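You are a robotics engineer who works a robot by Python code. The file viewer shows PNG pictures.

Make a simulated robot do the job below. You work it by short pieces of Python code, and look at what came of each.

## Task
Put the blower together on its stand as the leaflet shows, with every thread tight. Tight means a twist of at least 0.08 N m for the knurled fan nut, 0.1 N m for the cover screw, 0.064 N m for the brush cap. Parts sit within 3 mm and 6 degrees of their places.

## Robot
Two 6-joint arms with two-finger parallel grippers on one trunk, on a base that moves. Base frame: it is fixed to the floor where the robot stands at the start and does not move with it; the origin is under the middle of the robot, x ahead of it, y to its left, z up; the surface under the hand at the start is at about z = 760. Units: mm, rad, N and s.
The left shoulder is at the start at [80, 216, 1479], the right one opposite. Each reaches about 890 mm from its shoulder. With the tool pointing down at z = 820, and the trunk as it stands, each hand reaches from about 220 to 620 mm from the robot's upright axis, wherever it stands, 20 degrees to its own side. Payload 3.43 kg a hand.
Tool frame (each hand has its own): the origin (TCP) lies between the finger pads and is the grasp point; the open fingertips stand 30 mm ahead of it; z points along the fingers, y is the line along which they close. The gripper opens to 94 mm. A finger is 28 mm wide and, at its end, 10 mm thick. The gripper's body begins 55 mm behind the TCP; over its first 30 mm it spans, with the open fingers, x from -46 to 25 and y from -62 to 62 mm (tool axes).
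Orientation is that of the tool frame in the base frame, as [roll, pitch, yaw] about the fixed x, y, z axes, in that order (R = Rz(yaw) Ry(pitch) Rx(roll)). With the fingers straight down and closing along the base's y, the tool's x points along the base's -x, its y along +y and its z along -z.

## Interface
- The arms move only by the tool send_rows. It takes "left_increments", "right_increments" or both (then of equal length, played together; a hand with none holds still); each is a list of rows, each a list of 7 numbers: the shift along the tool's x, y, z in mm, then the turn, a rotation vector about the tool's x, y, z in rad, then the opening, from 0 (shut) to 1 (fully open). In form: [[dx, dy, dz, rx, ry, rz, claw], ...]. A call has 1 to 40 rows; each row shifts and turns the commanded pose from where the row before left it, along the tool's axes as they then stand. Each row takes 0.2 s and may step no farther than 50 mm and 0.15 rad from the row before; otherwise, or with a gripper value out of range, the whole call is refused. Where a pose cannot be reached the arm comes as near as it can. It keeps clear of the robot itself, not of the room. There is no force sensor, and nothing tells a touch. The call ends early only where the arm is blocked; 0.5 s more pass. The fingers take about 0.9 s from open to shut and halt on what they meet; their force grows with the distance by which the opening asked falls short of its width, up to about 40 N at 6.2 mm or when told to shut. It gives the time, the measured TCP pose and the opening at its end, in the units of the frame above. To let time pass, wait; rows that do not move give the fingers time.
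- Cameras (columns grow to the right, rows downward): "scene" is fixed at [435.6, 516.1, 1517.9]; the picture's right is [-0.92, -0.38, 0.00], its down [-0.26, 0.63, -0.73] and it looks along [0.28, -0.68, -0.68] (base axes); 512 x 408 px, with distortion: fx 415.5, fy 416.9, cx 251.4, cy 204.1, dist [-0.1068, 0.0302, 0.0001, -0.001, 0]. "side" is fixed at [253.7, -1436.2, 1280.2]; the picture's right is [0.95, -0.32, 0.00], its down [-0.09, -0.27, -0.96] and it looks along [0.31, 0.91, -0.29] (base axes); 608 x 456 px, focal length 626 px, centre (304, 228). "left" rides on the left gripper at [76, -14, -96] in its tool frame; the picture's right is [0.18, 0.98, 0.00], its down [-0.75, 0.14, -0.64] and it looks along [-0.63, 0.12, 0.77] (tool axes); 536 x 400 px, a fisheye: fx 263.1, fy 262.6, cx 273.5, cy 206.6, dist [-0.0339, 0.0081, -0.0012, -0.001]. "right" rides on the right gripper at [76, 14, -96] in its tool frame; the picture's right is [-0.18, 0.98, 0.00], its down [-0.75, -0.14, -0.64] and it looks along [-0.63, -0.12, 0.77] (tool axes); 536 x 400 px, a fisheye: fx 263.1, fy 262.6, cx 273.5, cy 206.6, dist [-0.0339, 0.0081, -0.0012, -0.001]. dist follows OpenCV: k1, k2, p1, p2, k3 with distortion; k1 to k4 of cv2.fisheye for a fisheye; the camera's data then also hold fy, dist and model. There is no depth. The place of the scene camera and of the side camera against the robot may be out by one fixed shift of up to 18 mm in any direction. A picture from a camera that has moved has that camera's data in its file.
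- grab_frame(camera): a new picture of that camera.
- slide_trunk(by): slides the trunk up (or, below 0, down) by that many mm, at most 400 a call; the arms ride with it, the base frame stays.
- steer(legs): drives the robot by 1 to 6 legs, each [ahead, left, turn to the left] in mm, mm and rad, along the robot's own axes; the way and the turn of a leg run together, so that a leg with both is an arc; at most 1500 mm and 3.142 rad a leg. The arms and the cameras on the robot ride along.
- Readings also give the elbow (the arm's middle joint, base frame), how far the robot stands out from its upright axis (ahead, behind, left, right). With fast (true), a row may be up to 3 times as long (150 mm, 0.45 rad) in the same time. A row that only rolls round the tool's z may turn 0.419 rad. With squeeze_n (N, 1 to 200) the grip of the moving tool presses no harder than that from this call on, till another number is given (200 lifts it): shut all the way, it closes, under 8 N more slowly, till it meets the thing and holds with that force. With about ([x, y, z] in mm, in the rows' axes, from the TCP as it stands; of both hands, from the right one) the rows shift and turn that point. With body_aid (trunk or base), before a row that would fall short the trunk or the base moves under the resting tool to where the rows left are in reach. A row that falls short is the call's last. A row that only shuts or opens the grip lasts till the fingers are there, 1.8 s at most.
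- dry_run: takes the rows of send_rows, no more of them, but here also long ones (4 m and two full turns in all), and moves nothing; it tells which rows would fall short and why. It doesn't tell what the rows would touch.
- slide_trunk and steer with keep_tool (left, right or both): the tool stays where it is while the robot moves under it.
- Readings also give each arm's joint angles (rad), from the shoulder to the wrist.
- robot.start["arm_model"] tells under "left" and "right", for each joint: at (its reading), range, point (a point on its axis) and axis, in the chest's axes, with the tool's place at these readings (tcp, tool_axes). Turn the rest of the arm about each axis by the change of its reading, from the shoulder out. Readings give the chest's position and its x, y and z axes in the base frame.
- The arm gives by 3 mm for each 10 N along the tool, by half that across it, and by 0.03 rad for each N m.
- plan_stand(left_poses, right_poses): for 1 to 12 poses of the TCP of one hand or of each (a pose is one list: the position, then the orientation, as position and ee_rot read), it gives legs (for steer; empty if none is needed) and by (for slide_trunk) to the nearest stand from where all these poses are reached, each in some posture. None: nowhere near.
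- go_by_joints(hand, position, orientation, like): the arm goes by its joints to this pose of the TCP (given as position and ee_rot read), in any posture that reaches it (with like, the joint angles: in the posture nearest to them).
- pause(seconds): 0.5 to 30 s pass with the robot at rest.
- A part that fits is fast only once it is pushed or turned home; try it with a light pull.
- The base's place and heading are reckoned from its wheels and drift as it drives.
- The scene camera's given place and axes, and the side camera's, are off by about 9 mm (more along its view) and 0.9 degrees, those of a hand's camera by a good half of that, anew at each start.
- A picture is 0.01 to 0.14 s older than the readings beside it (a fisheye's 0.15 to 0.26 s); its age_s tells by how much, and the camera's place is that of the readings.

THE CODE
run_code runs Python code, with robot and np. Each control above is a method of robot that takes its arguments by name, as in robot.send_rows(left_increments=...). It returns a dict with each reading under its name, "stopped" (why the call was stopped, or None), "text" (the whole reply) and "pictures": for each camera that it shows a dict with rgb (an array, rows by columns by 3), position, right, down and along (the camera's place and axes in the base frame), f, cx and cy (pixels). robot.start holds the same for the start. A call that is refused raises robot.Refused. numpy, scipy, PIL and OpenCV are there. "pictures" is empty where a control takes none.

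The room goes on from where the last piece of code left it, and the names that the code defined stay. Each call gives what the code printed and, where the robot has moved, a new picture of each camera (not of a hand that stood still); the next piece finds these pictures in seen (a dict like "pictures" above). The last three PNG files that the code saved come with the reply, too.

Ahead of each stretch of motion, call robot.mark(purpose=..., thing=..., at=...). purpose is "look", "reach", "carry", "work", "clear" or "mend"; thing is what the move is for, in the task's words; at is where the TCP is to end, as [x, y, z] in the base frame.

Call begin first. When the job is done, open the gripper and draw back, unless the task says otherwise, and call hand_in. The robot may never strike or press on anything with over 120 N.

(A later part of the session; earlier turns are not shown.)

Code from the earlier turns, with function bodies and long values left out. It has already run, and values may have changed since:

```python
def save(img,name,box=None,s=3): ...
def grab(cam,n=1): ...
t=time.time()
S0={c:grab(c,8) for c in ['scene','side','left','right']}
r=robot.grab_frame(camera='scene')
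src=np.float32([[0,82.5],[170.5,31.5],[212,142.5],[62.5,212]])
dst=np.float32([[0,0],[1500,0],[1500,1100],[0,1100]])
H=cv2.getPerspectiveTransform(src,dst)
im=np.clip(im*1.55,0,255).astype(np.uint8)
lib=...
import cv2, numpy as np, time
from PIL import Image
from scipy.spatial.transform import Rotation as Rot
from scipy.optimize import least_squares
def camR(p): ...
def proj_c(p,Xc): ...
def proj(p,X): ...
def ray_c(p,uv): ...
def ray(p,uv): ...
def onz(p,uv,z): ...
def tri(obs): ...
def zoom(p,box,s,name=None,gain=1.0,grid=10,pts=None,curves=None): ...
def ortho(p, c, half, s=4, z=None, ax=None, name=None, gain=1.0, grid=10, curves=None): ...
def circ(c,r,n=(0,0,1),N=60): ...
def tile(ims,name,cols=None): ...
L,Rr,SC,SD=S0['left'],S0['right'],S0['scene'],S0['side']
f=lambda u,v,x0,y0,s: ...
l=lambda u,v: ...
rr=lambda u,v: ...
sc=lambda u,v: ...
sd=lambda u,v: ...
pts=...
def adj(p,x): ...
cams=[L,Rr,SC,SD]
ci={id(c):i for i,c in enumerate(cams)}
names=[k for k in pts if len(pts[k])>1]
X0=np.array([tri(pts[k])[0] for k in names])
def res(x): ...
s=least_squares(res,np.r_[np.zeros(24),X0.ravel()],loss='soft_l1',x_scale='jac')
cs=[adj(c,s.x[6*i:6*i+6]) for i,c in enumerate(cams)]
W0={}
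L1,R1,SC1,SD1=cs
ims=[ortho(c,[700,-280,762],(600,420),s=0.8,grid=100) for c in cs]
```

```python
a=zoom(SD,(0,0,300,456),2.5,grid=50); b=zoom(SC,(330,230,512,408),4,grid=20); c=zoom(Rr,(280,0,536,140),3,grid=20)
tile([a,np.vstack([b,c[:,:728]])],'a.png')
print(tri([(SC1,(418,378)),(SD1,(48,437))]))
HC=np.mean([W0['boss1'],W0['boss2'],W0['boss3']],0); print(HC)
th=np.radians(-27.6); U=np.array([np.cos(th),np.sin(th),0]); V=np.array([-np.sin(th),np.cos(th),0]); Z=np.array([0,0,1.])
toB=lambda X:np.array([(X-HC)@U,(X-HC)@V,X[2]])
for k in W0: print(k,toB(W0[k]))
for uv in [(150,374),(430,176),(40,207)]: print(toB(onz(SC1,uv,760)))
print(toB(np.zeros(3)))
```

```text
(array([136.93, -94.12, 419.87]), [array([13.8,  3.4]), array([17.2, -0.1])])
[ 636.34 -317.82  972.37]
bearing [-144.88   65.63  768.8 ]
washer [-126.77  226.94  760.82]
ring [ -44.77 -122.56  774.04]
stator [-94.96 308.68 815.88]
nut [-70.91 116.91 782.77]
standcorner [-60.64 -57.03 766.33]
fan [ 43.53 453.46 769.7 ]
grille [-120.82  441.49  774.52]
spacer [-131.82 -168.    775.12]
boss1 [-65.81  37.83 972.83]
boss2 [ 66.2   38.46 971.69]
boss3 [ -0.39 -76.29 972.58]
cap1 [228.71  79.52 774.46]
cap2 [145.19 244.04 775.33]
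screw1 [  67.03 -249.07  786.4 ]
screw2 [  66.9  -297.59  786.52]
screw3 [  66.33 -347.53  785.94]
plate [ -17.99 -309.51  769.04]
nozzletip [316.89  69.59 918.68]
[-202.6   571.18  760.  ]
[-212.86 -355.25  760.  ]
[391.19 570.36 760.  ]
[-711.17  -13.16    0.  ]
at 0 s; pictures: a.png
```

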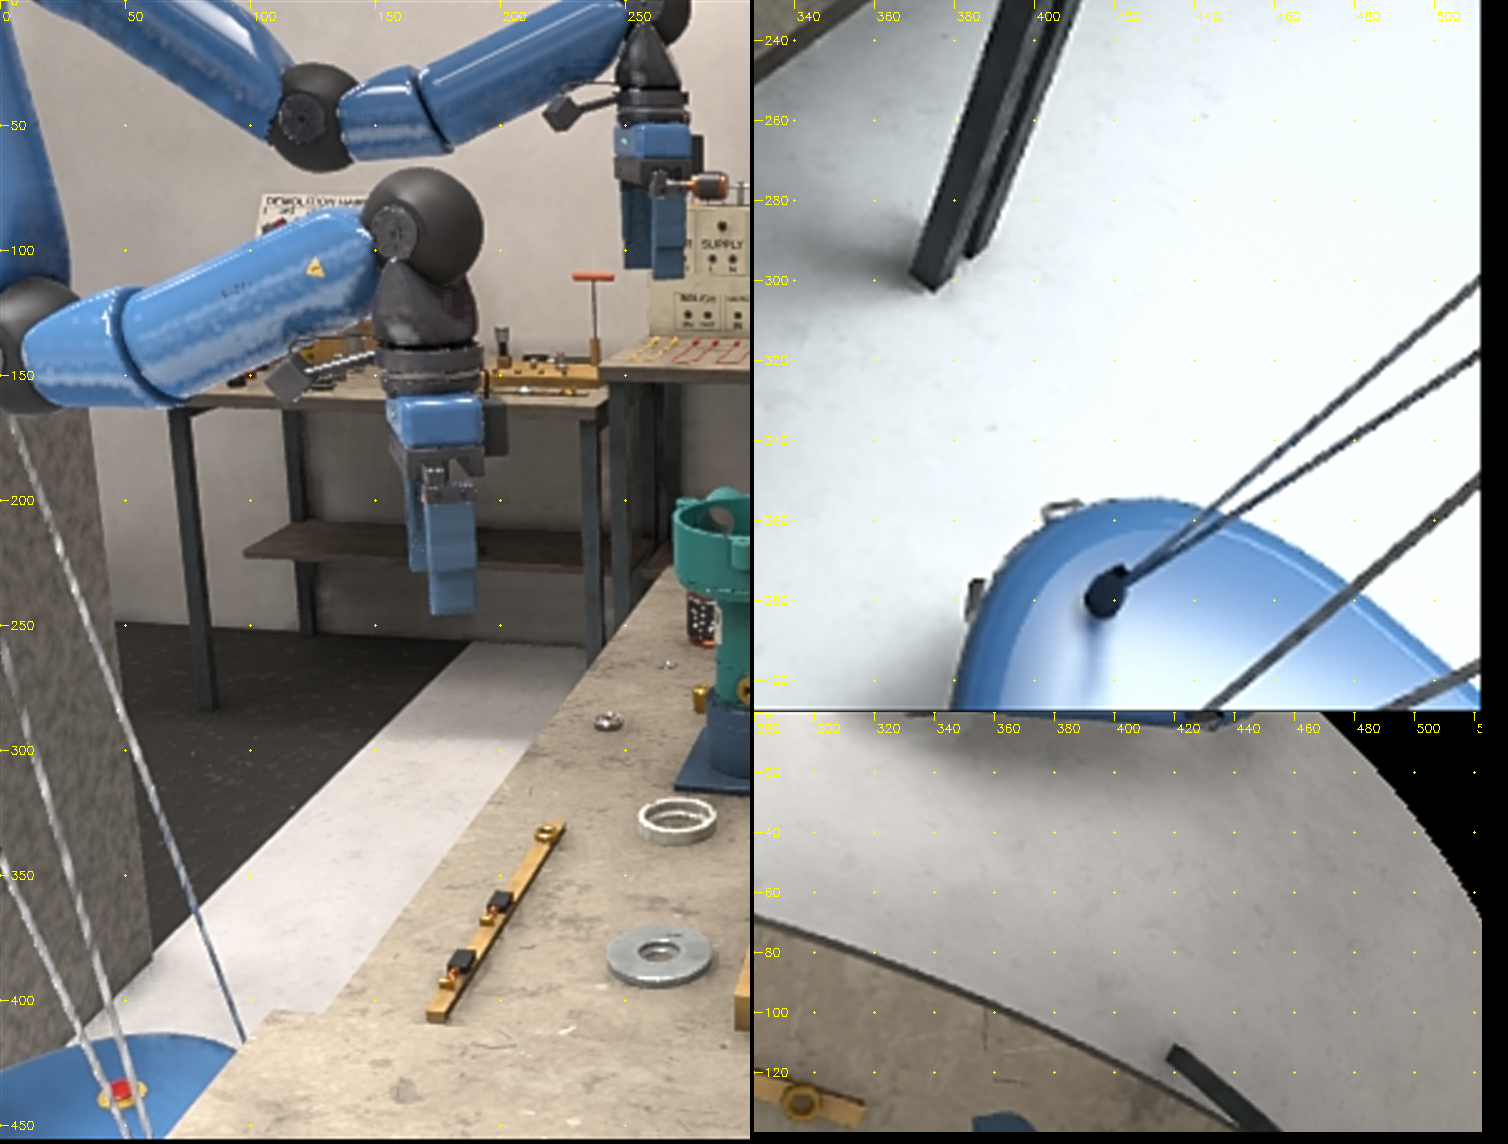

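```python
lib2 = r'''
import pickle, os
AM=robot.start['arm_model']
def T_(R,p): T=np.eye(4); T[:3,:3]=R; T[:3,3]=p; return T
def inv(T): return T_(T[:3,:3].T,-T[:3,:3].T@T[:3,3])
def ap(T,X): return np.asarray(X,float)@T[:3,:3].T+T[:3,3]
def orth(R): U_,_,Vt=np.linalg.svd(R); return U_@Vt
def Rz(a): return Rot.from_rotvec([0,0,a]).as_matrix()
def Ry(a): return Rot.from_rotvec([0,a,0]).as_matrix()
def Rx(a): return Rot.from_rotvec([a,0,0]).as_matrix()
def rv(R): return Rot.from_matrix(R).as_rotvec()
def ex(x): return T_(Rot.from_rotvec(x[3:6]).as_matrix(),x[:3])
def lg(T): return np.r_[T[:3,3],rv(T[:3,:3])]
D2R=np.pi/180
def fk(h,q,allp=False):
    m=AM[h]; T=np.eye(4); ps=[]; axs=[]
    for i in range(7):
        a=np.array(m['axis'][i]); p=np.array(m['point'][i]); ps.append(ap(T,p))
        if i==2: axs.append(a); continue
        a=a/np.linalg.norm(a); axs.append(T[:3,:3]@a); t=q[i]-m['at'][i]
        K=np.array([[0,-a[2],a[1]],[a[2],0,-a[0]],[-a[1],a[0],0]]); R=np.eye(3)+np.sin(t)*K+(1-np.cos(t))*K@K
        T=T@T_(R,p-R@p)
    E=T@T_(orth(np.array(m['tool_axes']).T),m['tcp'])
    return (E,np.array(ps),np.array(axs)) if allp else E
def ik(h,Tc,q0,it=60):
    q=np.array(q0,float); rg=np.array(AM[h]['range'])
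    for k in range(it):
        E,ps,axs=fk(h,q,True); e=np.r_[Tc[:3,3]-E[:3,3],200*rv(Tc[:3,:3]@E[:3,:3].T)]
        if np.linalg.norm(e)<0.02: break
        J=np.vstack([np.cross(axs,E[:3,3]-ps).T,200*axs.T])
        dq=J.T@np.linalg.solve(J@J.T+25*np.eye(6),e); dq*=min(1,0.3/np.abs(dq).max())
        q=q+dq; q[3]=max(q[3],0.035)
    return q,np.linalg.norm(e)
def margin(h,q):
    rg=np.array(AM[h]['range']); m=np.minimum(q-rg[:,0],rg[:,1]-q); m[2]=9; return m.min(),int(m.argmin())
RD=np.diag([-1.,1,-1])
def down(yaw=0,tilt=0): 
    # degrees; tool down, camera toward -u for yaw 0; tilt>0 points the fingers forward
    return Rz(yaw*D2R)@Ry(-tilt*D2R)@RD
'''
open('lib2.py','w').write(lib2); exec(lib2)
def test(h,p,R,u0,v0,zs):
    Tc=inv(T_(np.eye(3),[u0,v0,zs]))@T_(R,p)
    q,e=ik(h,Tc,[0,0.3,0,1.3,0,-1.6,0]); return np.round(q,2),round(e,1),np.round(margin(h,q),2)
for u0 in [-525]:
  for zs in [1478,1508]:
    print(u0,zs)
    for n,h,p,t in [('stator','left',(-95,309,835),0),('statup','left',(-60,120,1060),0),('house','left',(0,0,1060),0),('houselow','left',(0,0,950),0),('ring','right',(-45,-123,793),0),('arm','right',(102,-144,910),0),('arm','right',(102,-144,910),12),('armup','right',(0,0,1135),12),('plate','right',(-18,-310,792),0),('fan','left',(44,453,800),0),('nut','left',(-71,117,795),0)]:
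        print(' ',n,test(h,p,down(0,t),u0,0,zs))
print('leg',toB(onz(SC1,(374,302),0)),'anchor',onz(SC1,(418,378),300))
print(tri([(SC1,(447,5)),(R1,(8,226))]))
print(robot.dry_run(left_increments=[[0,0,-40,0,0,0,1]])['text'])
```

```text
-525 1478
  stator (array([ 0.26,  0.04,  0.  ,  1.4 , -0.  , -1.44, -0.26]), np.float64(0.0), array([0.57, 5.  ]))
  statup (array([-0.24,  0.2 ,  0.  ,  1.93,  0.  , -2.12,  0.24]), np.float64(0.0), array([-0.12,  5.  ]))
  house (array([-0.45,  0.45,  0.  ,  1.55,  0.  , -2.  ,  0.45]), np.float64(0.0), array([0.01, 5.  ]))
  houselow (array([-0.45,  0.4 ,  0.  ,  1.28,  0.  , -1.68,  0.45]), np.float64(0.0), array([0.33, 5.  ]))
  ring (array([-0.23,  0.24,  0.  ,  1.  ,  0.  , -1.24,  0.23]), np.float64(0.0), array([0.76, 5.  ]))
  arm (array([-0.13,  0.64,  0.  ,  0.74,  0.  , -1.38,  0.13]), np.float64(0.0), array([0.62, 5.  ]))
  arm (array([-0.14,  0.47,  0.  ,  1.03, -0.03, -1.29,  0.15]), np.float64(0.0), array([0.72, 5.  ]))
  armup (array([-0.49,  0.43,  0.  ,  1.81, -0.11, -2.06,  0.43]), np.float64(0.0), array([-0.05,  5.  ]))
  plate (array([ 0.22,  0.34,  0.  ,  0.85, -0.  , -1.19, -0.22]), np.float64(0.0), array([0.81, 3.  ]))
  fan (array([ 0.45,  0.81,  0.  ,  0.1 , -0.  , -0.9 , -0.45]), np.float64(38.4), array([0.07, 3.  ]))
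  nut (array([-0.26,  0.16,  0.  ,  1.12,  0.  , -1.28,  0.26]), np.float64(0.0), array([0.73, 5.  ]))
-525 1508
  stator (array([ 0.26,  0.07,  0.  ,  1.27, -0.  , -1.34, -0.26]), np.float64(0.0), array([0.67, 5.  ]))
  statup (array([-0.24,  0.17,  0.  ,  1.87,  0.  , -2.03,  0.24]), np.float64(0.0), array([-0.02,  5.  ]))
  house (array([-0.45,  0.43,  0.  ,  1.49,  0.  , -1.91,  0.45]), np.float64(0.0), array([0.09, 5.  ]))
  houselow (array([-0.45,  0.41,  0.  ,  1.17,  0.  , -1.58,  0.45]), np.float64(0.0), array([0.43, 5.  ]))
  ring (array([-0.23,  0.3 ,  0.  ,  0.8 ,  0.  , -1.11,  0.23]), np.float64(0.0), array([0.77, 3.  ]))
  arm (array([-0.13,  0.72,  0.  ,  0.49,  0.  , -1.21,  0.13]), np.float64(0.0), array([0.45, 3.  ]))
  arm (array([-0.14,  0.5 ,  0.  ,  0.88, -0.03, -1.17,  0.15]), np.float64(0.0), array([0.83, 5.  ]))
  armup (array([-0.49,  0.39,  0.  ,  1.77, -0.11, -1.98,  0.44]), np.float64(0.0), array([0.03, 5.  ]))
  plate (array([ 0.22,  0.44,  0.  ,  0.58, -0.  , -1.02, -0.22]), np.float64(0.0), array([0.54, 3.  ]))
  fan (array([ 0.45,  0.77,  0.  ,  0.1 , -0.  , -0.86, -0.45]), np.float64(57.9), array([0.07, 3.  ]))
  nut (array([-0.26,  0.21,  0.  ,  0.95,  0.  , -1.16,  0.26]), np.float64(0.0), array([0.85, 5.  ]))
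leg [-159.85 -408.44    0.  ] anchor [ 147.84 -158.01  300.  ]
(array([ 341.02, -474.44, 1162.41]), [array([ 4.3, 41. ]), array([ 43.2, 300.8])])
left hand would fall short: row 1 (row 1: joint 5 at its end (1 is at the shoulder); short by 31.0 mm and 0.0 rad; no clear posture reaches the last pose from here; it does with the tool turned by [0.0, -0.262, 0.0] rad about the base axes; with body_aid the robot looks for a place from which the rows are in reach)
at 0 s; pictures: scene, side
```

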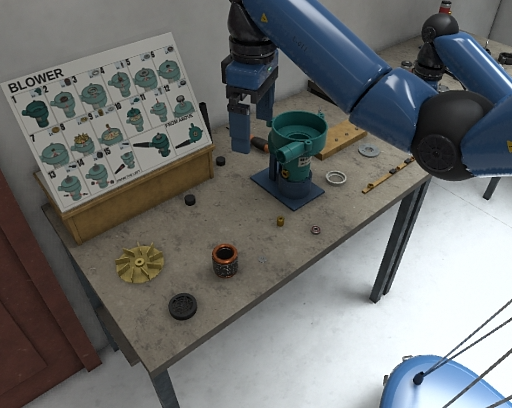

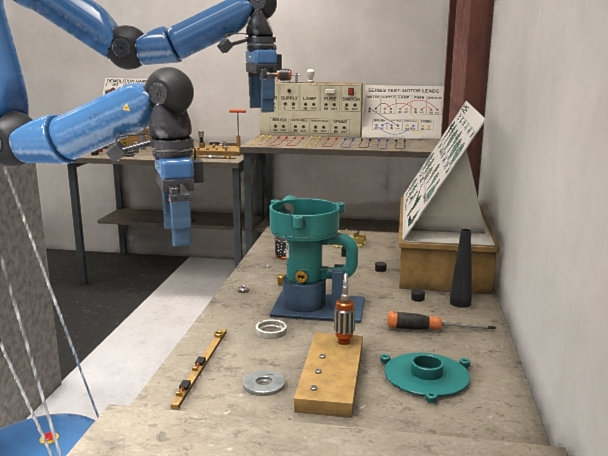

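```python
lib3 = r'''
HANDS=('left','right')
def poseO(r,h): return T_(Rot.from_euler('xyz',r[h+'_ee_rot']).as_matrix(),r[h+'_position'])
def chestO(r): return T_(orth(np.array(r['chest axes']).T),r['chest position'])
def camT(p): return T_(camR(p),p['position'])
def withT(p,T):
    q=dict(p); q['position']=T[:3,3].copy(); q['right'],q['down'],q['along']=T[:3,:3].T; return q
def strip(r): return {k:v for k,v in r.items() if k not in('pictures','arm_model')}
def upd(r,kind):
    G['r']=strip(r); G['log'].append(dict(kind=kind,r=G['r'],cmd={h:G['cmd'][h].copy() for h in HANDS},stand=G['stand'],claw=dict(G['claw'])))
    if r['stopped']: print('STOPPED:',r['stopped'])
def TWO(): return G['TWO'][G['stand']]
def cmdW(h): return TWO()@G['cmd'][h]
def measW(h): return TWO()@poseO(G['r'],h)
def resync(hs=HANDS):
    for h in hs: G['cmd'][h]=poseO(G['r'],h)
def status(hs=HANDS):
    r=G['r']
    for h in hs:
        c=cmdW(h); m=measW(h)
        print(h,'cmd',c[:3,3],'meas-cmd',m[:3,3]-c[:3,3],'rot(mrad,W)',np.round(1000*rv(m[:3,:3]@c[:3,:3].T),1),'grip',r[h+'_grip_width'],'q',r[h+'_joint angles'])
    print('t',r['time_s'],'chest',ap(TWO(),r['chest position']))
def slerpT(A,B,s): return T_(A[:3,:3]@Rot.from_rotvec(s*rv(A[:3,:3].T@B[:3,:3])).as_matrix(),A[:3,3]+s*(B[:3,3]-A[:3,3]))
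def wp(p,R=None,claw=None,v=None,r=None): return dict(p=np.array(p,float),R=R,claw=claw,v=v,r=r)
def plan(h,wps,v=40,w=0.13,acc=14,blend=25,start=None,claw0=None):
    """poses (W) and claws, one per row, along blended straight legs; v in mm per row"""
    T0=cmdW(h) if start is None else start; Ts=[T0]; cl=[G['claw'][h] if claw0 is None else claw0]; vs=[]; rs=[0]
    for a in wps:
        Ts.append(T_(Ts[-1][:3,:3] if a['R'] is None else a['R'],a['p'])); cl.append(cl[-1] if a['claw'] is None else a['claw']); vs.append(a['v'] or v); rs.append(blend if a['r'] is None else a['r'])
    rs[-1]=0
    n=len(vs); k=v/w
    Ls=[max(np.linalg.norm(Ts[i+1][:3,3]-Ts[i][:3,3]),k*np.linalg.norm(rv(Ts[i][:3,:3].T@Ts[i+1][:3,:3])),1e-6) for i in range(n)]
    cum=np.r_[0,np.cumsum(Ls)]
    def lin(s):
        i=min(max(np.searchsorted(cum,s,side='right')-1,0),n-1); t=(s-cum[i])/Ls[i]
        return slerpT(Ts[i],Ts[i+1],t),cl[i]+t*(cl[i+1]-cl[i]),vs[i]
    def at(s):
        for i in range(1,n):
            b=min(rs[i],Ls[i-1]/2,Ls[i]/2)
            if b>0 and abs(s-cum[i])<b:
                t=(s-cum[i]+b)/(2*b); A=lin(cum[i]-b)[0]; B=lin(cum[i]+b)[0]
                return slerpT(slerpT(A,Ts[i],t),slerpT(Ts[i],B,t),t),lin(s)[1]
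        return lin(s)[:2]
    N=max(int(cum[-1]/0.25),8); ss=np.linspace(0,cum[-1],N+1); ds=ss[1]; mid=(ss[1:]+ss[:-1])/2
    vm=np.array(vs,float)[np.clip(np.searchsorted(cum,mid,side='right')-1,0,n-1)]
    vm[0]=min(vm[0],np.sqrt(acc*ds)); vm[-1]=min(vm[-1],np.sqrt(acc*ds))
    for i in range(1,N): vm[i]=min(vm[i],np.sqrt(vm[i-1]**2+2*acc*ds))
    for i in range(N-2,-1,-1): vm[i]=min(vm[i],np.sqrt(vm[i+1]**2+2*acc*ds))
    tt=np.r_[0,np.cumsum(ds/vm)]; M=max(1,int(np.ceil(tt[-1])))
    return [at(np.interp(t,tt,ss)) for t in np.linspace(0,tt[-1],M+1)[1:]]
def check(h,pl,dz=0,verbose=True):
    C=TWO()@chestO(G['r']); C[2,3]+=dz; q=np.array(G['r'][h+'_joint angles']); worst=(9,0,0); emax=0
    for i,(T,c) in enumerate(pl):
        q,e=ik(h,inv(C)@T,q); m=margin(h,q); emax=max(emax,e)
        if m[0]<worst[0]: worst=(round(m[0],3),m[1],i)
    if verbose: print(h,'rows',len(pl),'worst margin,joint,row',worst,'err',round(emax,1),'end q',q)
    return worst[0]>0.0 and emax<1
def rows_of(h,pl):
    P=cmdW(h); rows=[]
    for T,c in pl:
        d=lg(inv(P)@T); rows.append([float(x) for x in d]+[float(np.clip(c,0,1))]); P=T
    return rows
def run(pls,force=False,**kw):
    n=max(len(p) for p in pls.values()); pls={h:list(p)+[p[-1]]*(n-len(p)) for h,p in pls.items()}
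    if not force:
        for h,p in pls.items():
            if not check(h,p,verbose=False): check(h,p); raise RuntimeError('out of reach')
    for a in range(0,n,40):
        r=robot.send_rows(**{h+'_increments':rows_of(h,p[a:a+40]) for h,p in pls.items()},**kw)
        for h,p in pls.items(): G['cmd'][h]=inv(TWO())@p[a:a+40][-1][0]; G['claw'][h]=p[a:a+40][-1][1]
        upd(r,'rows')
        if r['stopped']: print(r['text']); raise RuntimeError('stopped')
    return r
def go(h,wps,kw={},**k): return run({h:plan(h,wps,**k)},**kw)
def grip(h,claw,n=1,**kw): return run({h:[(cmdW(h),claw)]*n},force=True,**kw)
def trunk(by,keep=None):
    z0=G['r']['chest position'][2]
    r=robot.slide_trunk(by=by,**({'keep_tool':keep} if keep else {}))
    for h in HANDS:
        if keep not in (h,'both'): G['cmd'][h][2,3]+=by
    upd(r,'trunk'); return r
def shot(cam,n=3,tag=''):
    p=grab(cam,n); p['f32']=p['f32'].astype(np.float32)
    p.update(cam=cam,tag=tag,r=G['r'],stand=G['stand'],cmd={h:G['cmd'][h].copy() for h in HANDS},id=len(PICS))
    PICS.append(p); return p
def dump(): pickle.dump(G,open('G.pkl','wb'))
'''
open('lib3.py','w').write(lib3); exec(lib3)
TOW=T_(Rz(th),[HC[0],HC[1],0])
G=dict(cmd={h:poseO(robot.start,h) for h in HANDS},claw={h:1.0 for h in HANDS},stand=0,TWO=[inv(TOW)],log=[],r=strip(robot.start))
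PICS=[]
for c in ['left','right','scene','side']:
    p=S0[c]; p.update(cam=c,tag='start',r=G['r'],stand=0,cmd={h:G['cmd'][h].copy() for h in HANDS},id=len(PICS)); PICS.append(p)
def arc(dx,dy,t):
    if abs(t)<1e-6: return [dx,dy,0]
    Vm=np.array([[np.sin(t)/t,-(1-np.cos(t))/t],[(1-np.cos(t))/t,np.sin(t)/t]]); a=np.linalg.solve(Vm,[dx,dy]); return [float(a[0]),float(a[1]),float(t)]
tgt=ap(TOW,[-540,0,0]); leg=arc(tgt[0],tgt[1],th); print(leg)
robot.mark(purpose='reach',thing='the blower housing and its parts on the bench',at=[float(x) for x in ap(TOW,[97,-12,1160])])
r=robot.steer(legs=[leg]); print(r['text'])
G['r']=strip(r); G['TWO'].append(G['TWO'][0].copy()); G['stand']=1; resync(); upd(r,'steer'); status()
for c in ['left','right','scene','side']: shot(c,3,'stand1')
```

```text
[171.02137295682766, -28.321589376196716, -0.48171087355043496]
time_s: 2.8
left_position: [717.8, -376.1, 1158.6]
left_ee_rot: [-3.141, -0.002, 2.658]
left_grip_width: 94.1
left_joint angles: [-0.387, 0.853, 0.0, 1.141, 0.0, -1.993, 0.387]
left_elbow: [517.1, -140.2, 1268.8]
right_position: [293.0, -619.6, 998.9]
right_ee_rot: [3.141, -0.001, 2.658]
right_grip_width: 93.9
right_joint angles: [0.616, 0.045, 0.0, 1.915, 0.0, -1.962, -0.616]
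right_elbow: [155.0, -345.7, 1117.7]
trunk travel left (down, up): [-810.0, 30.0]
robot x, y, heading: [157.3, -71.5, -0.483]
stands out: [690.0, 379.0, 364.0, 487.0]
chest position: [159.2, -70.4, 1479.3]
chest axes: [[0.8853, -0.4649, -0.001], [0.4649, 0.8854, 0.0004], [0.0007, -0.0008, 1.0]]
left cmd [  99.19  -13.91 1158.6 ] meas-cmd [0. 0. 0.] rot(mrad,W) [0. 0. 0.] grip 94.1 q [-0.387, 0.853, 0.0, 1.141, 0.0, -1.993, 0.387]
right cmd [-164.46 -426.51  998.9 ] meas-cmd [0. 0. 0.] rot(mrad,W) [0. 0. 0.] grip 93.9 q [0.616, 0.045, 0.0, 1.915, 0.0, -1.962, -0.616]
t 2.8 chest [-537.47   -1.79 1479.3 ]
at 3 s; pictures: scene, right, left, side
```

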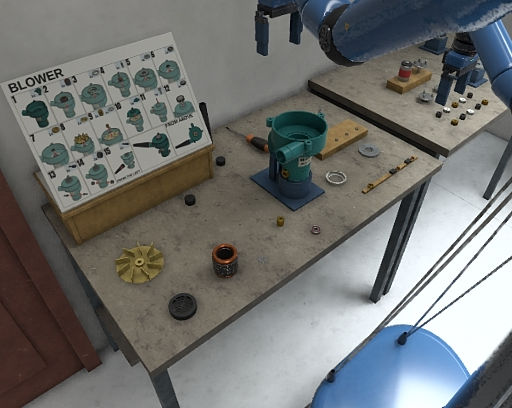

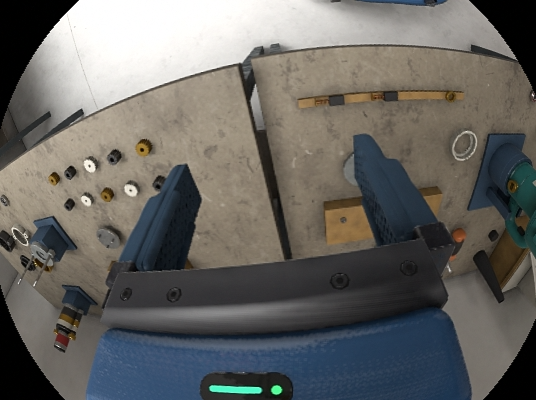

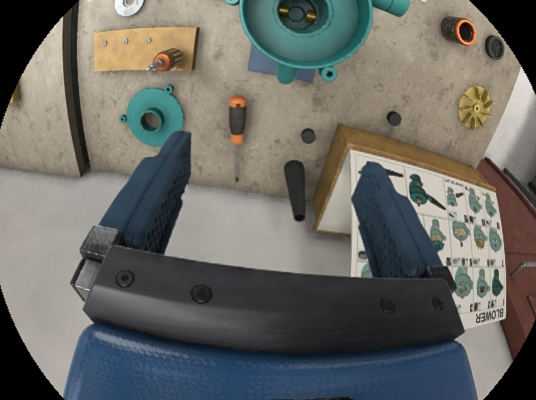

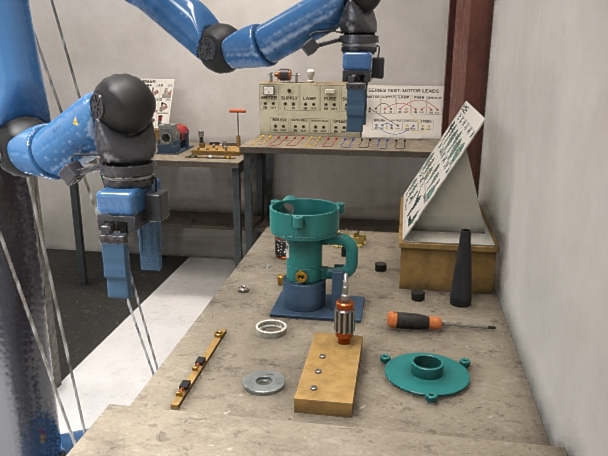

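```python
p=PICS[4]
zoom(p,(220,0,420,100),7,'a.png',gain=1.3,grid=20)
zoom(p,(80,0,330,200),6,'b.png',gain=1.1,grid=20)
im=zoom(p,(345,140,515,340),6,None,gain=1.2,grid=0); Image.fromarray(im[::-1,::-1]).save('c.png')
```

```text
at 3 s; pictures: a.png, b.png, c.png
```

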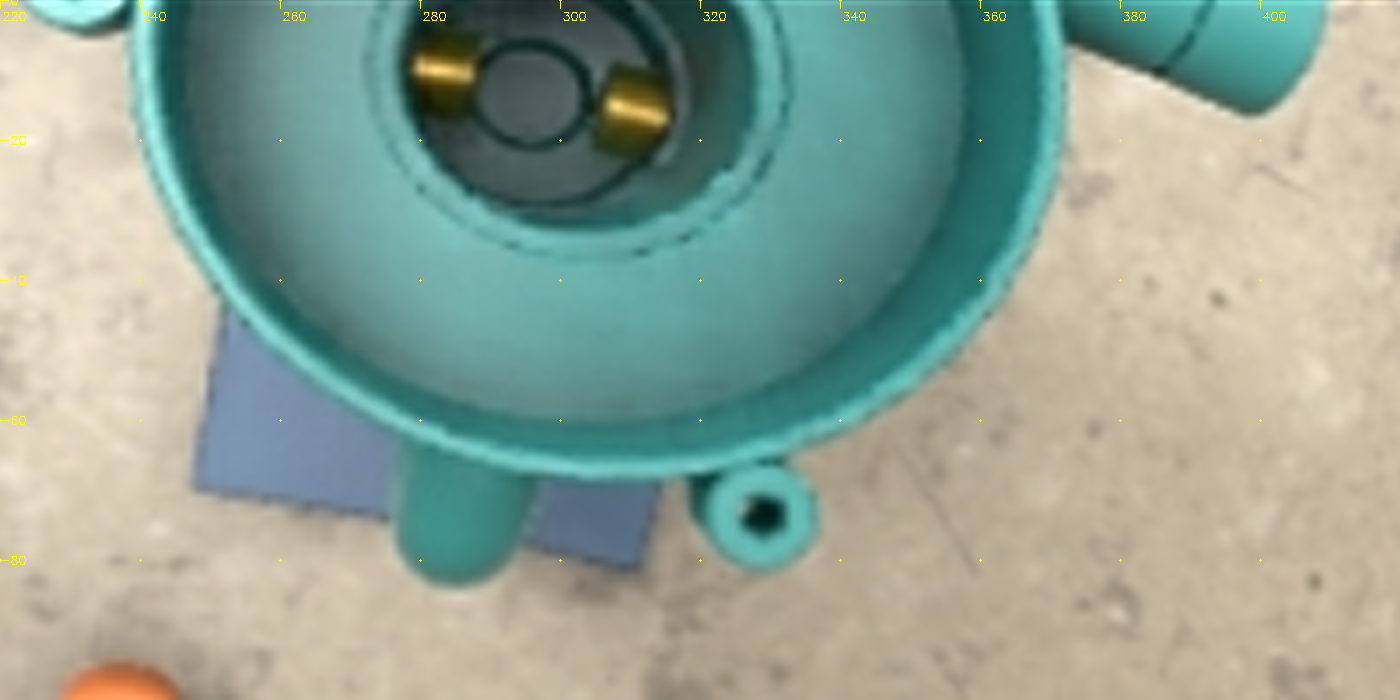

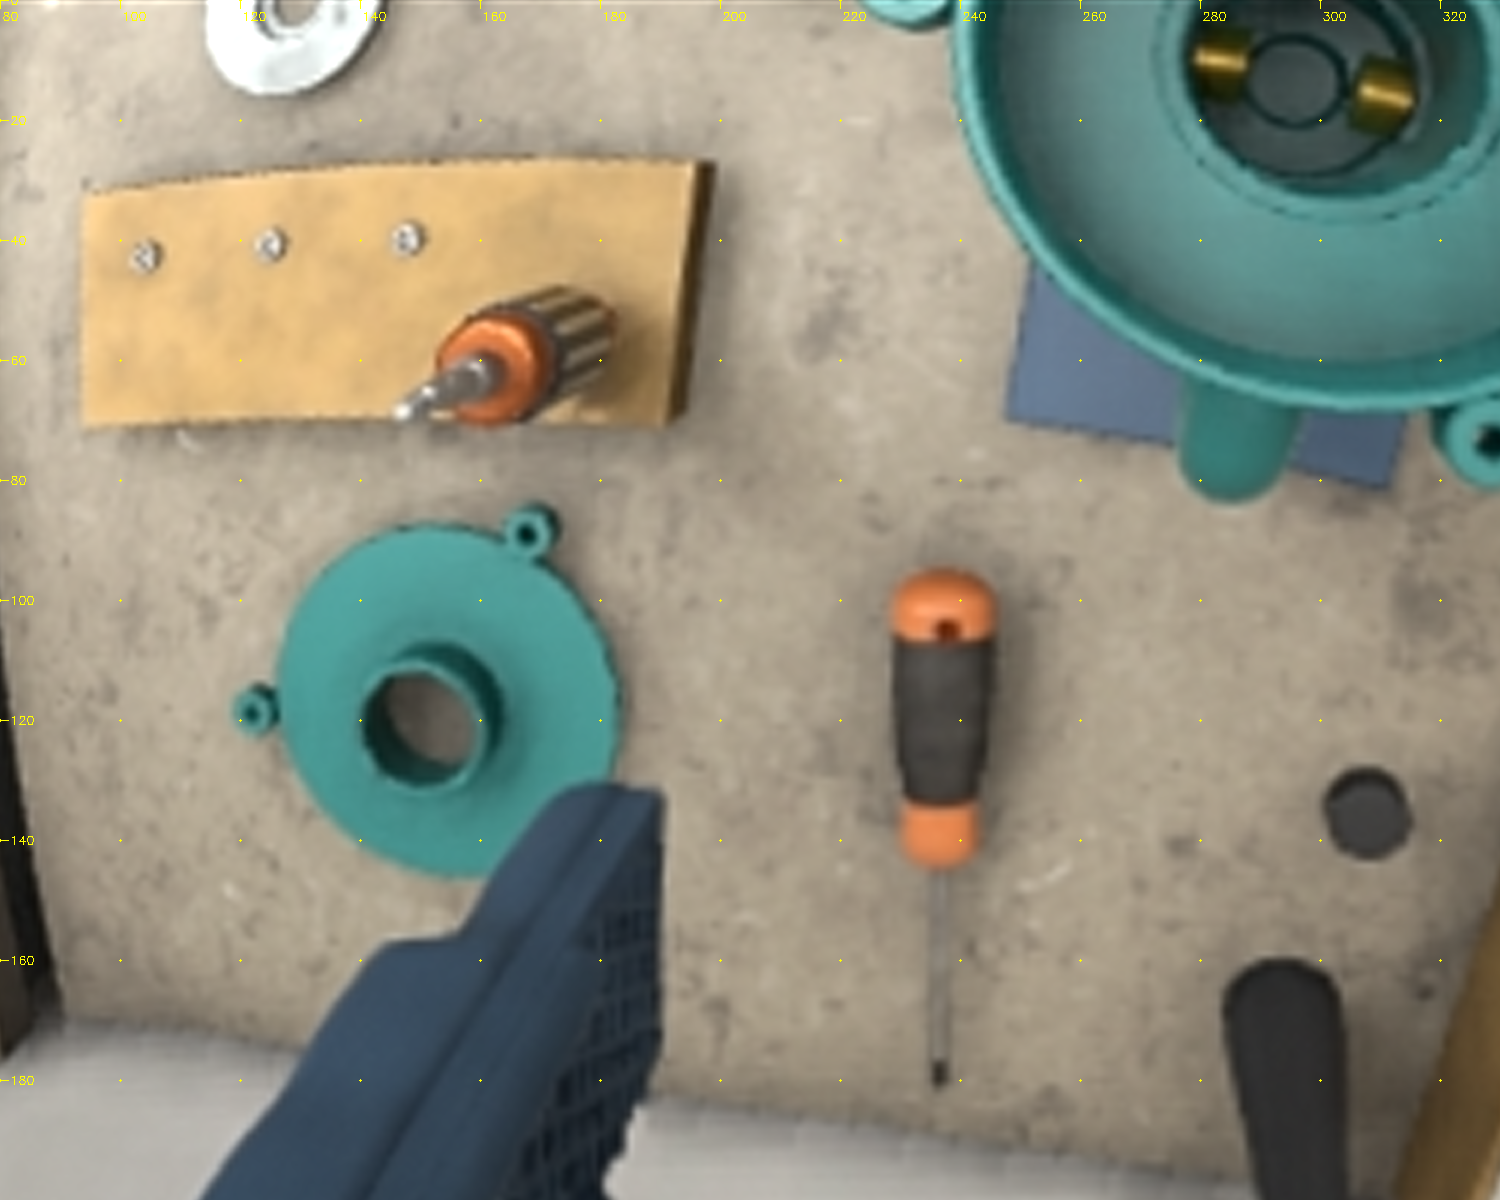

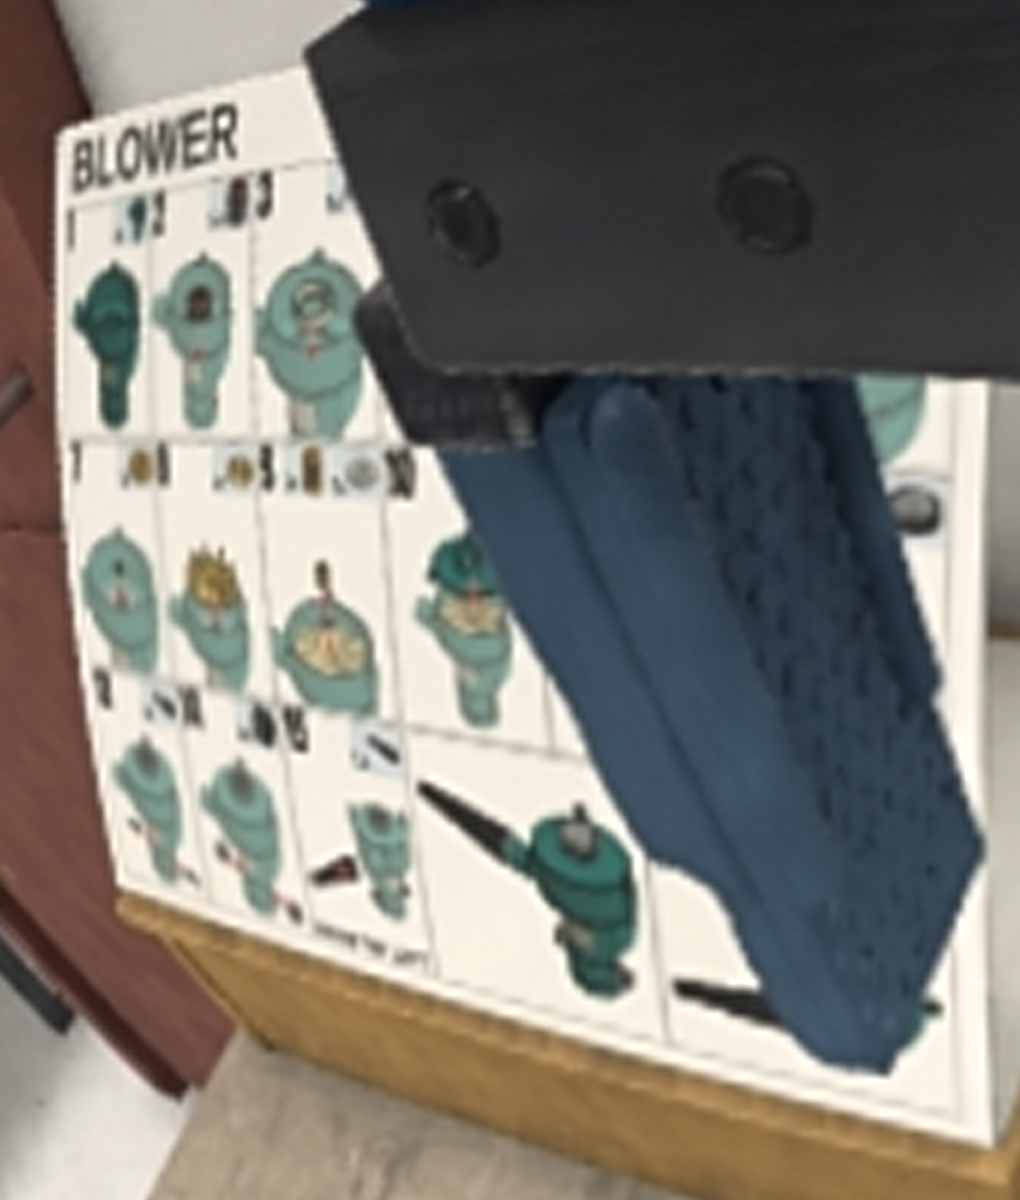

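```python
def mark(purpose,thing,p): robot.mark(purpose=purpose,thing=thing,at=[round(float(x),1) for x in ap(inv(TWO()),p)])
mark('reach','stator',[-95,309,835])
trunk(30); status()
pl=plan('left',[wp([-5,85,1070],down(-12),0.9)])
check('left',pl); run({'left':pl}); status(); shot('left',3,'way1'); shot('right',2,'raised')
pl=plan('left',[wp([-70,240,1000],down(8),0.85,r=60),wp([-95,309,900],down(20),0.8)])
check('left',pl); run({'left':pl}); status(); shot('left',3,'prestator'); shot('scene',2); shot('side',2)
zoom(PICS[8],(0,0,536,300),2.8,'a.png',grid=20)
```

```text
left cmd [  99.19  -13.91 1188.6 ] meas-cmd [-1.28 -0.78  0.4 ] rot(mrad,W) [-0. -2. -0.] grip 94.1 q [-0.387, 0.855, 0.0, 1.14, 0.0, -1.995, 0.387]
right cmd [-164.46 -426.51 1028.9 ] meas-cmd [-0.57 -0.41  0.9 ] rot(mrad,W) [-0. -2. -0.] grip 93.9 q [0.616, 0.047, 0.0, 1.916, 0.0, -1.963, -0.616]
t 3.8 chest [-538.92   -1.19 1508.6 ]
left rows 8 worst margin,joint,row (np.float64(-0.013), 5, 3) err 0.0 end q [-0.28  0.37  0.    1.61 -0.   -1.97  0.07]
left rows 8 worst margin,joint,row (np.float64(-0.013), 5, 3) err 0.0 end q [-0.28  0.37  0.    1.61 -0.   -1.97  0.07]
Traceback (most recent call last):
  File "code9", line 6, in <module>
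    check('left',pl); run({'left':pl}); status(); shot('left',3,'way1'); shot('right',2,'raised')
                      ~~~^^^^^^^^^^^^^
RuntimeError: out of reach
at 4 s; pictures: scene, right, left, side
```

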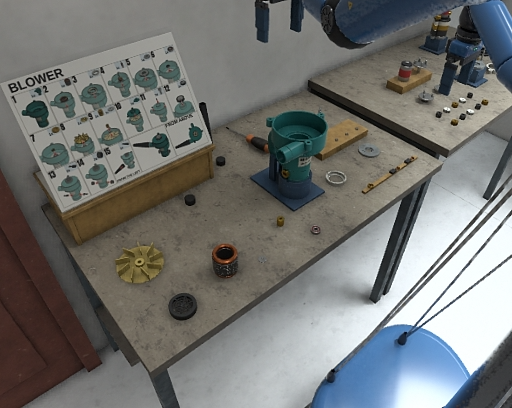

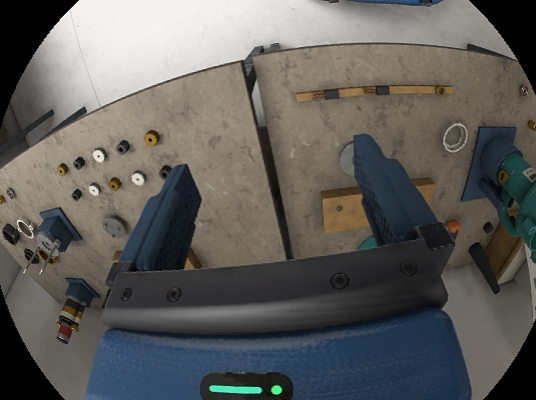

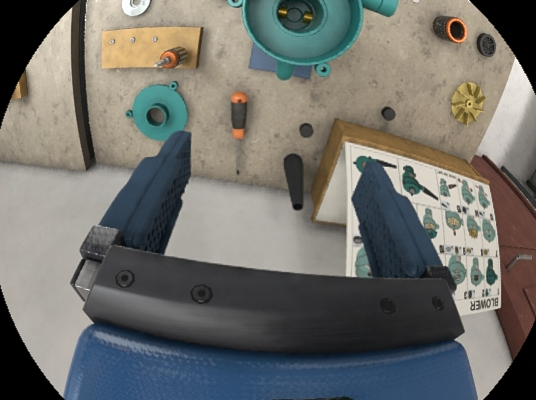

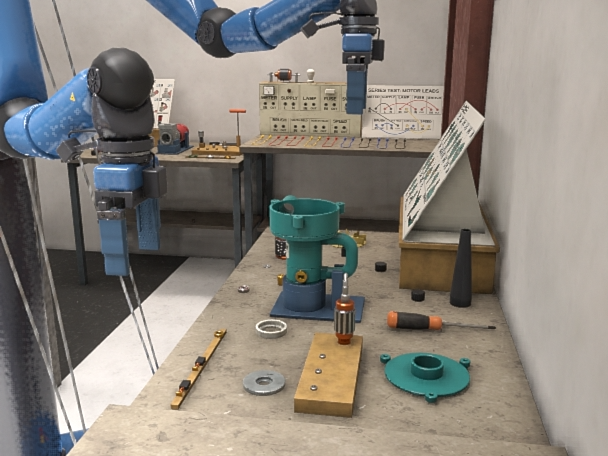

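```python
G['cmd']['left']=inv(TWO())@T_(down(np.degrees(-0.0013)),[98.7,-14.2,1189.7])
G['cmd']['right']=inv(TWO())@T_(down(np.degrees(-0.0013)),[-164.4,-426.6,1029.8])
shot('left',2,'raised'); shot('right',2,'raised')
pl=plan('left',[wp([0,85,1072],down(-22,12),0.92)])
check('left',pl); run({'left':pl}); status(); pw=shot('left',3,'way1'); shot('side',2,'way1')
pl=plan('left',[wp([-70,240,1010],down(2,4),0.85,r=60),wp([-95,309,900],down(20),0.8)])
check('left',pl); run({'left':pl}); status(); shot('left',3,'prestator'); shot('scene',2); shot('side',2)
zoom(pw,(0,0,536,300),2.8,'a.png',grid=20)
```

```text
left rows 8 worst margin,joint,row (np.float64(0.012), 5, 1) err 0.0 end q [-0.26  0.27  0.    1.75  0.03 -1.81 -0.11]
left cmd [   0.   85. 1072.] meas-cmd [-0.66  0.78  0.5 ] rot(mrad,W) [-2.2 -4.   1. ] grip 87.2 q [-0.26, 0.265, 0.0, 1.756, 0.028, -1.808, -0.112]
right cmd [-164.4 -426.6 1029.8] meas-cmd [-0.45 -0.45  0.2 ] rot(mrad,W) [ 0.6 -1.  -0.6] grip 93.9 q [0.616, 0.047, 0.0, 1.916, 0.0, -1.963, -0.616]
t 6.0 chest [-538.74   -1.32 1508.6 ]
left rows 11 worst margin,joint,row (np.float64(0.18), 5, 3) err 0.0 end q [ 0.26  0.06  0.    1.49  0.   -1.55  0.09]
left cmd [-95. 309. 900.] meas-cmd [ 0.07 -1.24 -0.2 ] rot(mrad,W) [-0.9  0.7  0.1] grip 75.6 q [0.258, 0.059, 0.0, 1.491, 0.0, -1.55, 0.093]
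right cmd [-164.4 -426.6 1029.8] meas-cmd [-0.67 -0.46  0.3 ] rot(mrad,W) [ 0.6 -1.  -0.6] grip 93.9 q [0.616, 0.047, 0.0, 1.916, 0.0, -1.963, -0.616]
t 8.6 chest [-539.14   -1.2  1508.6 ]
at 9 s; pictures: scene, left, side, a.png
```

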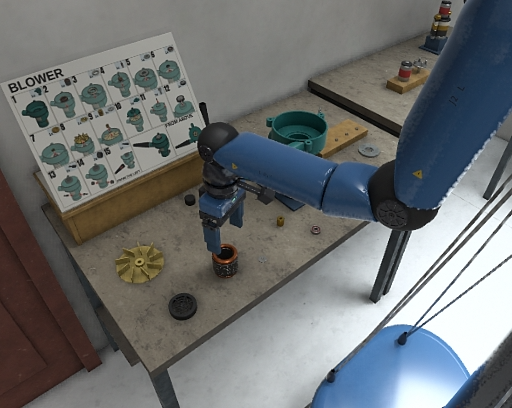

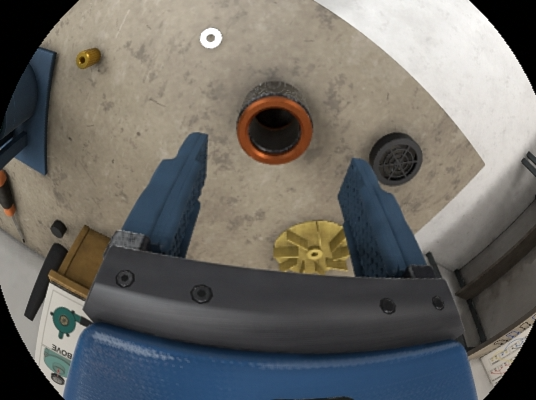

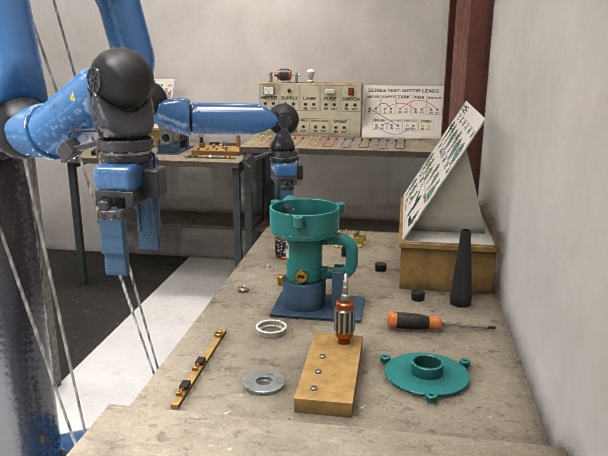

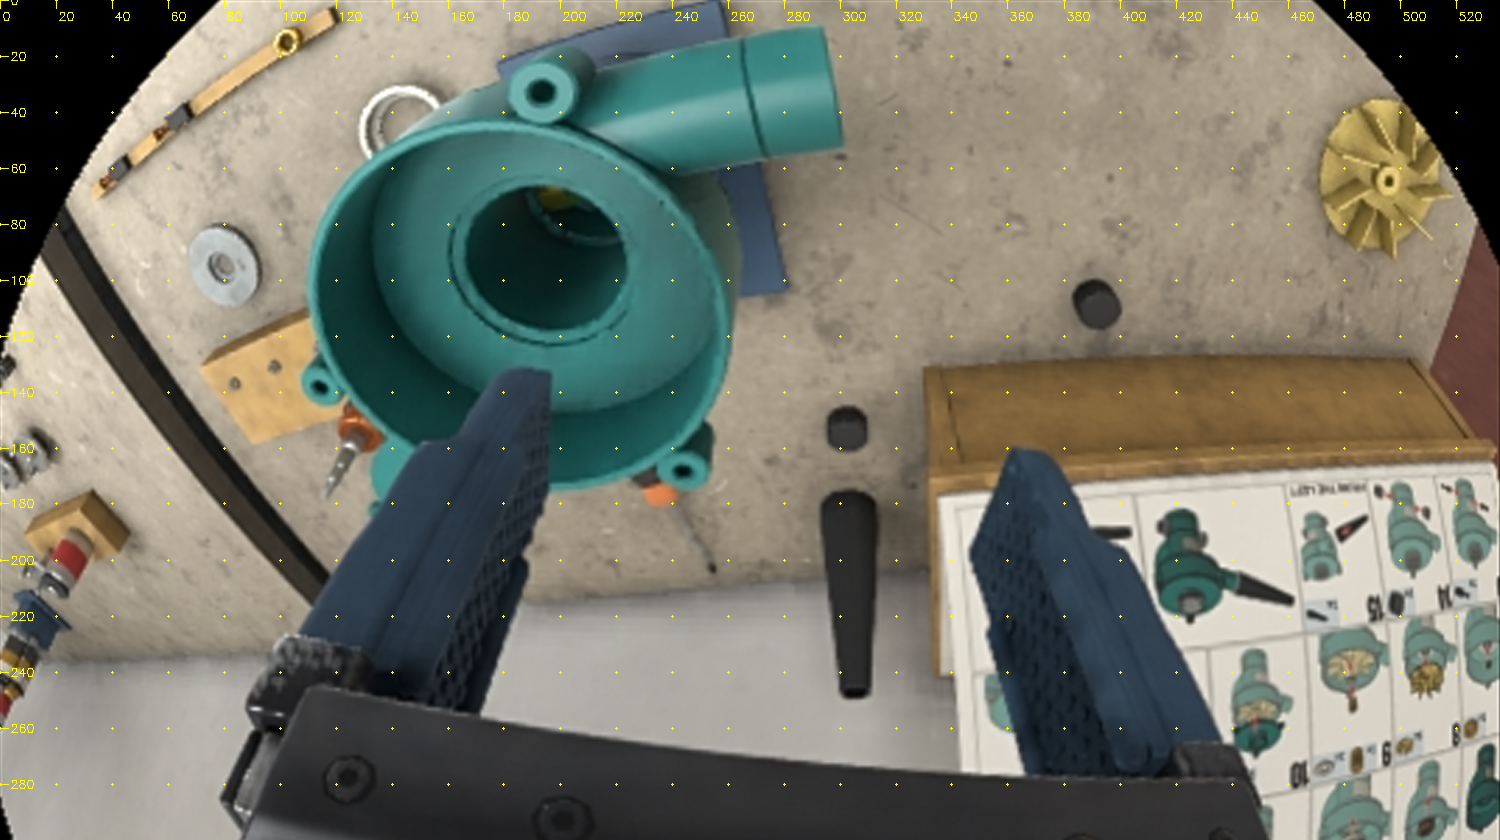

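```python
for p in PICS: print(p['id'],p['cam'],p['tag'],p['stand'], lg(inv(poseO(p['r'],p['cam']))@camT(p)).round(4) if p['cam'] in HANDS else '')
def nomHE(h):
    Ts=[inv(poseO(p['r'],h))@camT(p) for p in PICS if p['cam']==h]
    return T_(Rot.from_matrix([T[:3,:3] for T in Ts]).mean().as_matrix(),[76,-14 if h=='left' else 14,-96])
HE0={h:nomHE(h) for h in HANDS}
def fingerpts(w): return np.array([[x,s*y,30] for s in(-1,1) for x in(14,-14) for y in (w/2,w/2+10)])
ims=[]
for i in [0,12,1]:
    p=PICS[i]; h=p['cam']; q=withT(p,HE0[h]); uv=proj(q,fingerpts(p['r'][h+'_grip_width']))
    for k in (0,4):
        c=uv[k:k+4].mean(0); ims.append(zoom(p,(c[0]-30,c[1]-25,c[0]+30,c[1]+35),9,gain=1.6,pts=uv))
tile([ims[i] for i in (0,2,4,1,3,5)],'a.png',3)
```

```text
0 left start 0 [ 76.91 -13.9  -96.22  -0.58  -0.48   1.33]
1 right start 0 [ 75.29  15.29 -97.08  -0.5   -0.61   1.68]
2 scene start 0 
3 side start 0 
4 left stand1 1 [ 78.63 -16.52 -96.33  -0.58  -0.48   1.32]
5 right stand1 1 [ 75.87  13.57 -96.42  -0.51  -0.61   1.68]
6 scene stand1 1 
7 side stand1 1 
8 left raised 1 [ 76.64 -14.78 -97.49  -0.58  -0.48   1.33]
9 right raised 1 [ 76.97  15.38 -96.27  -0.5   -0.61   1.68]
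10 left way1 1 [ 77.07 -15.3  -95.23  -0.58  -0.48   1.32]
11 side way1 1 
12 left prestator 1 [ 77.15 -13.06 -96.22  -0.58  -0.48   1.33]
13 scene  1 
14 side  1
at 9 s; pictures: a.png
```

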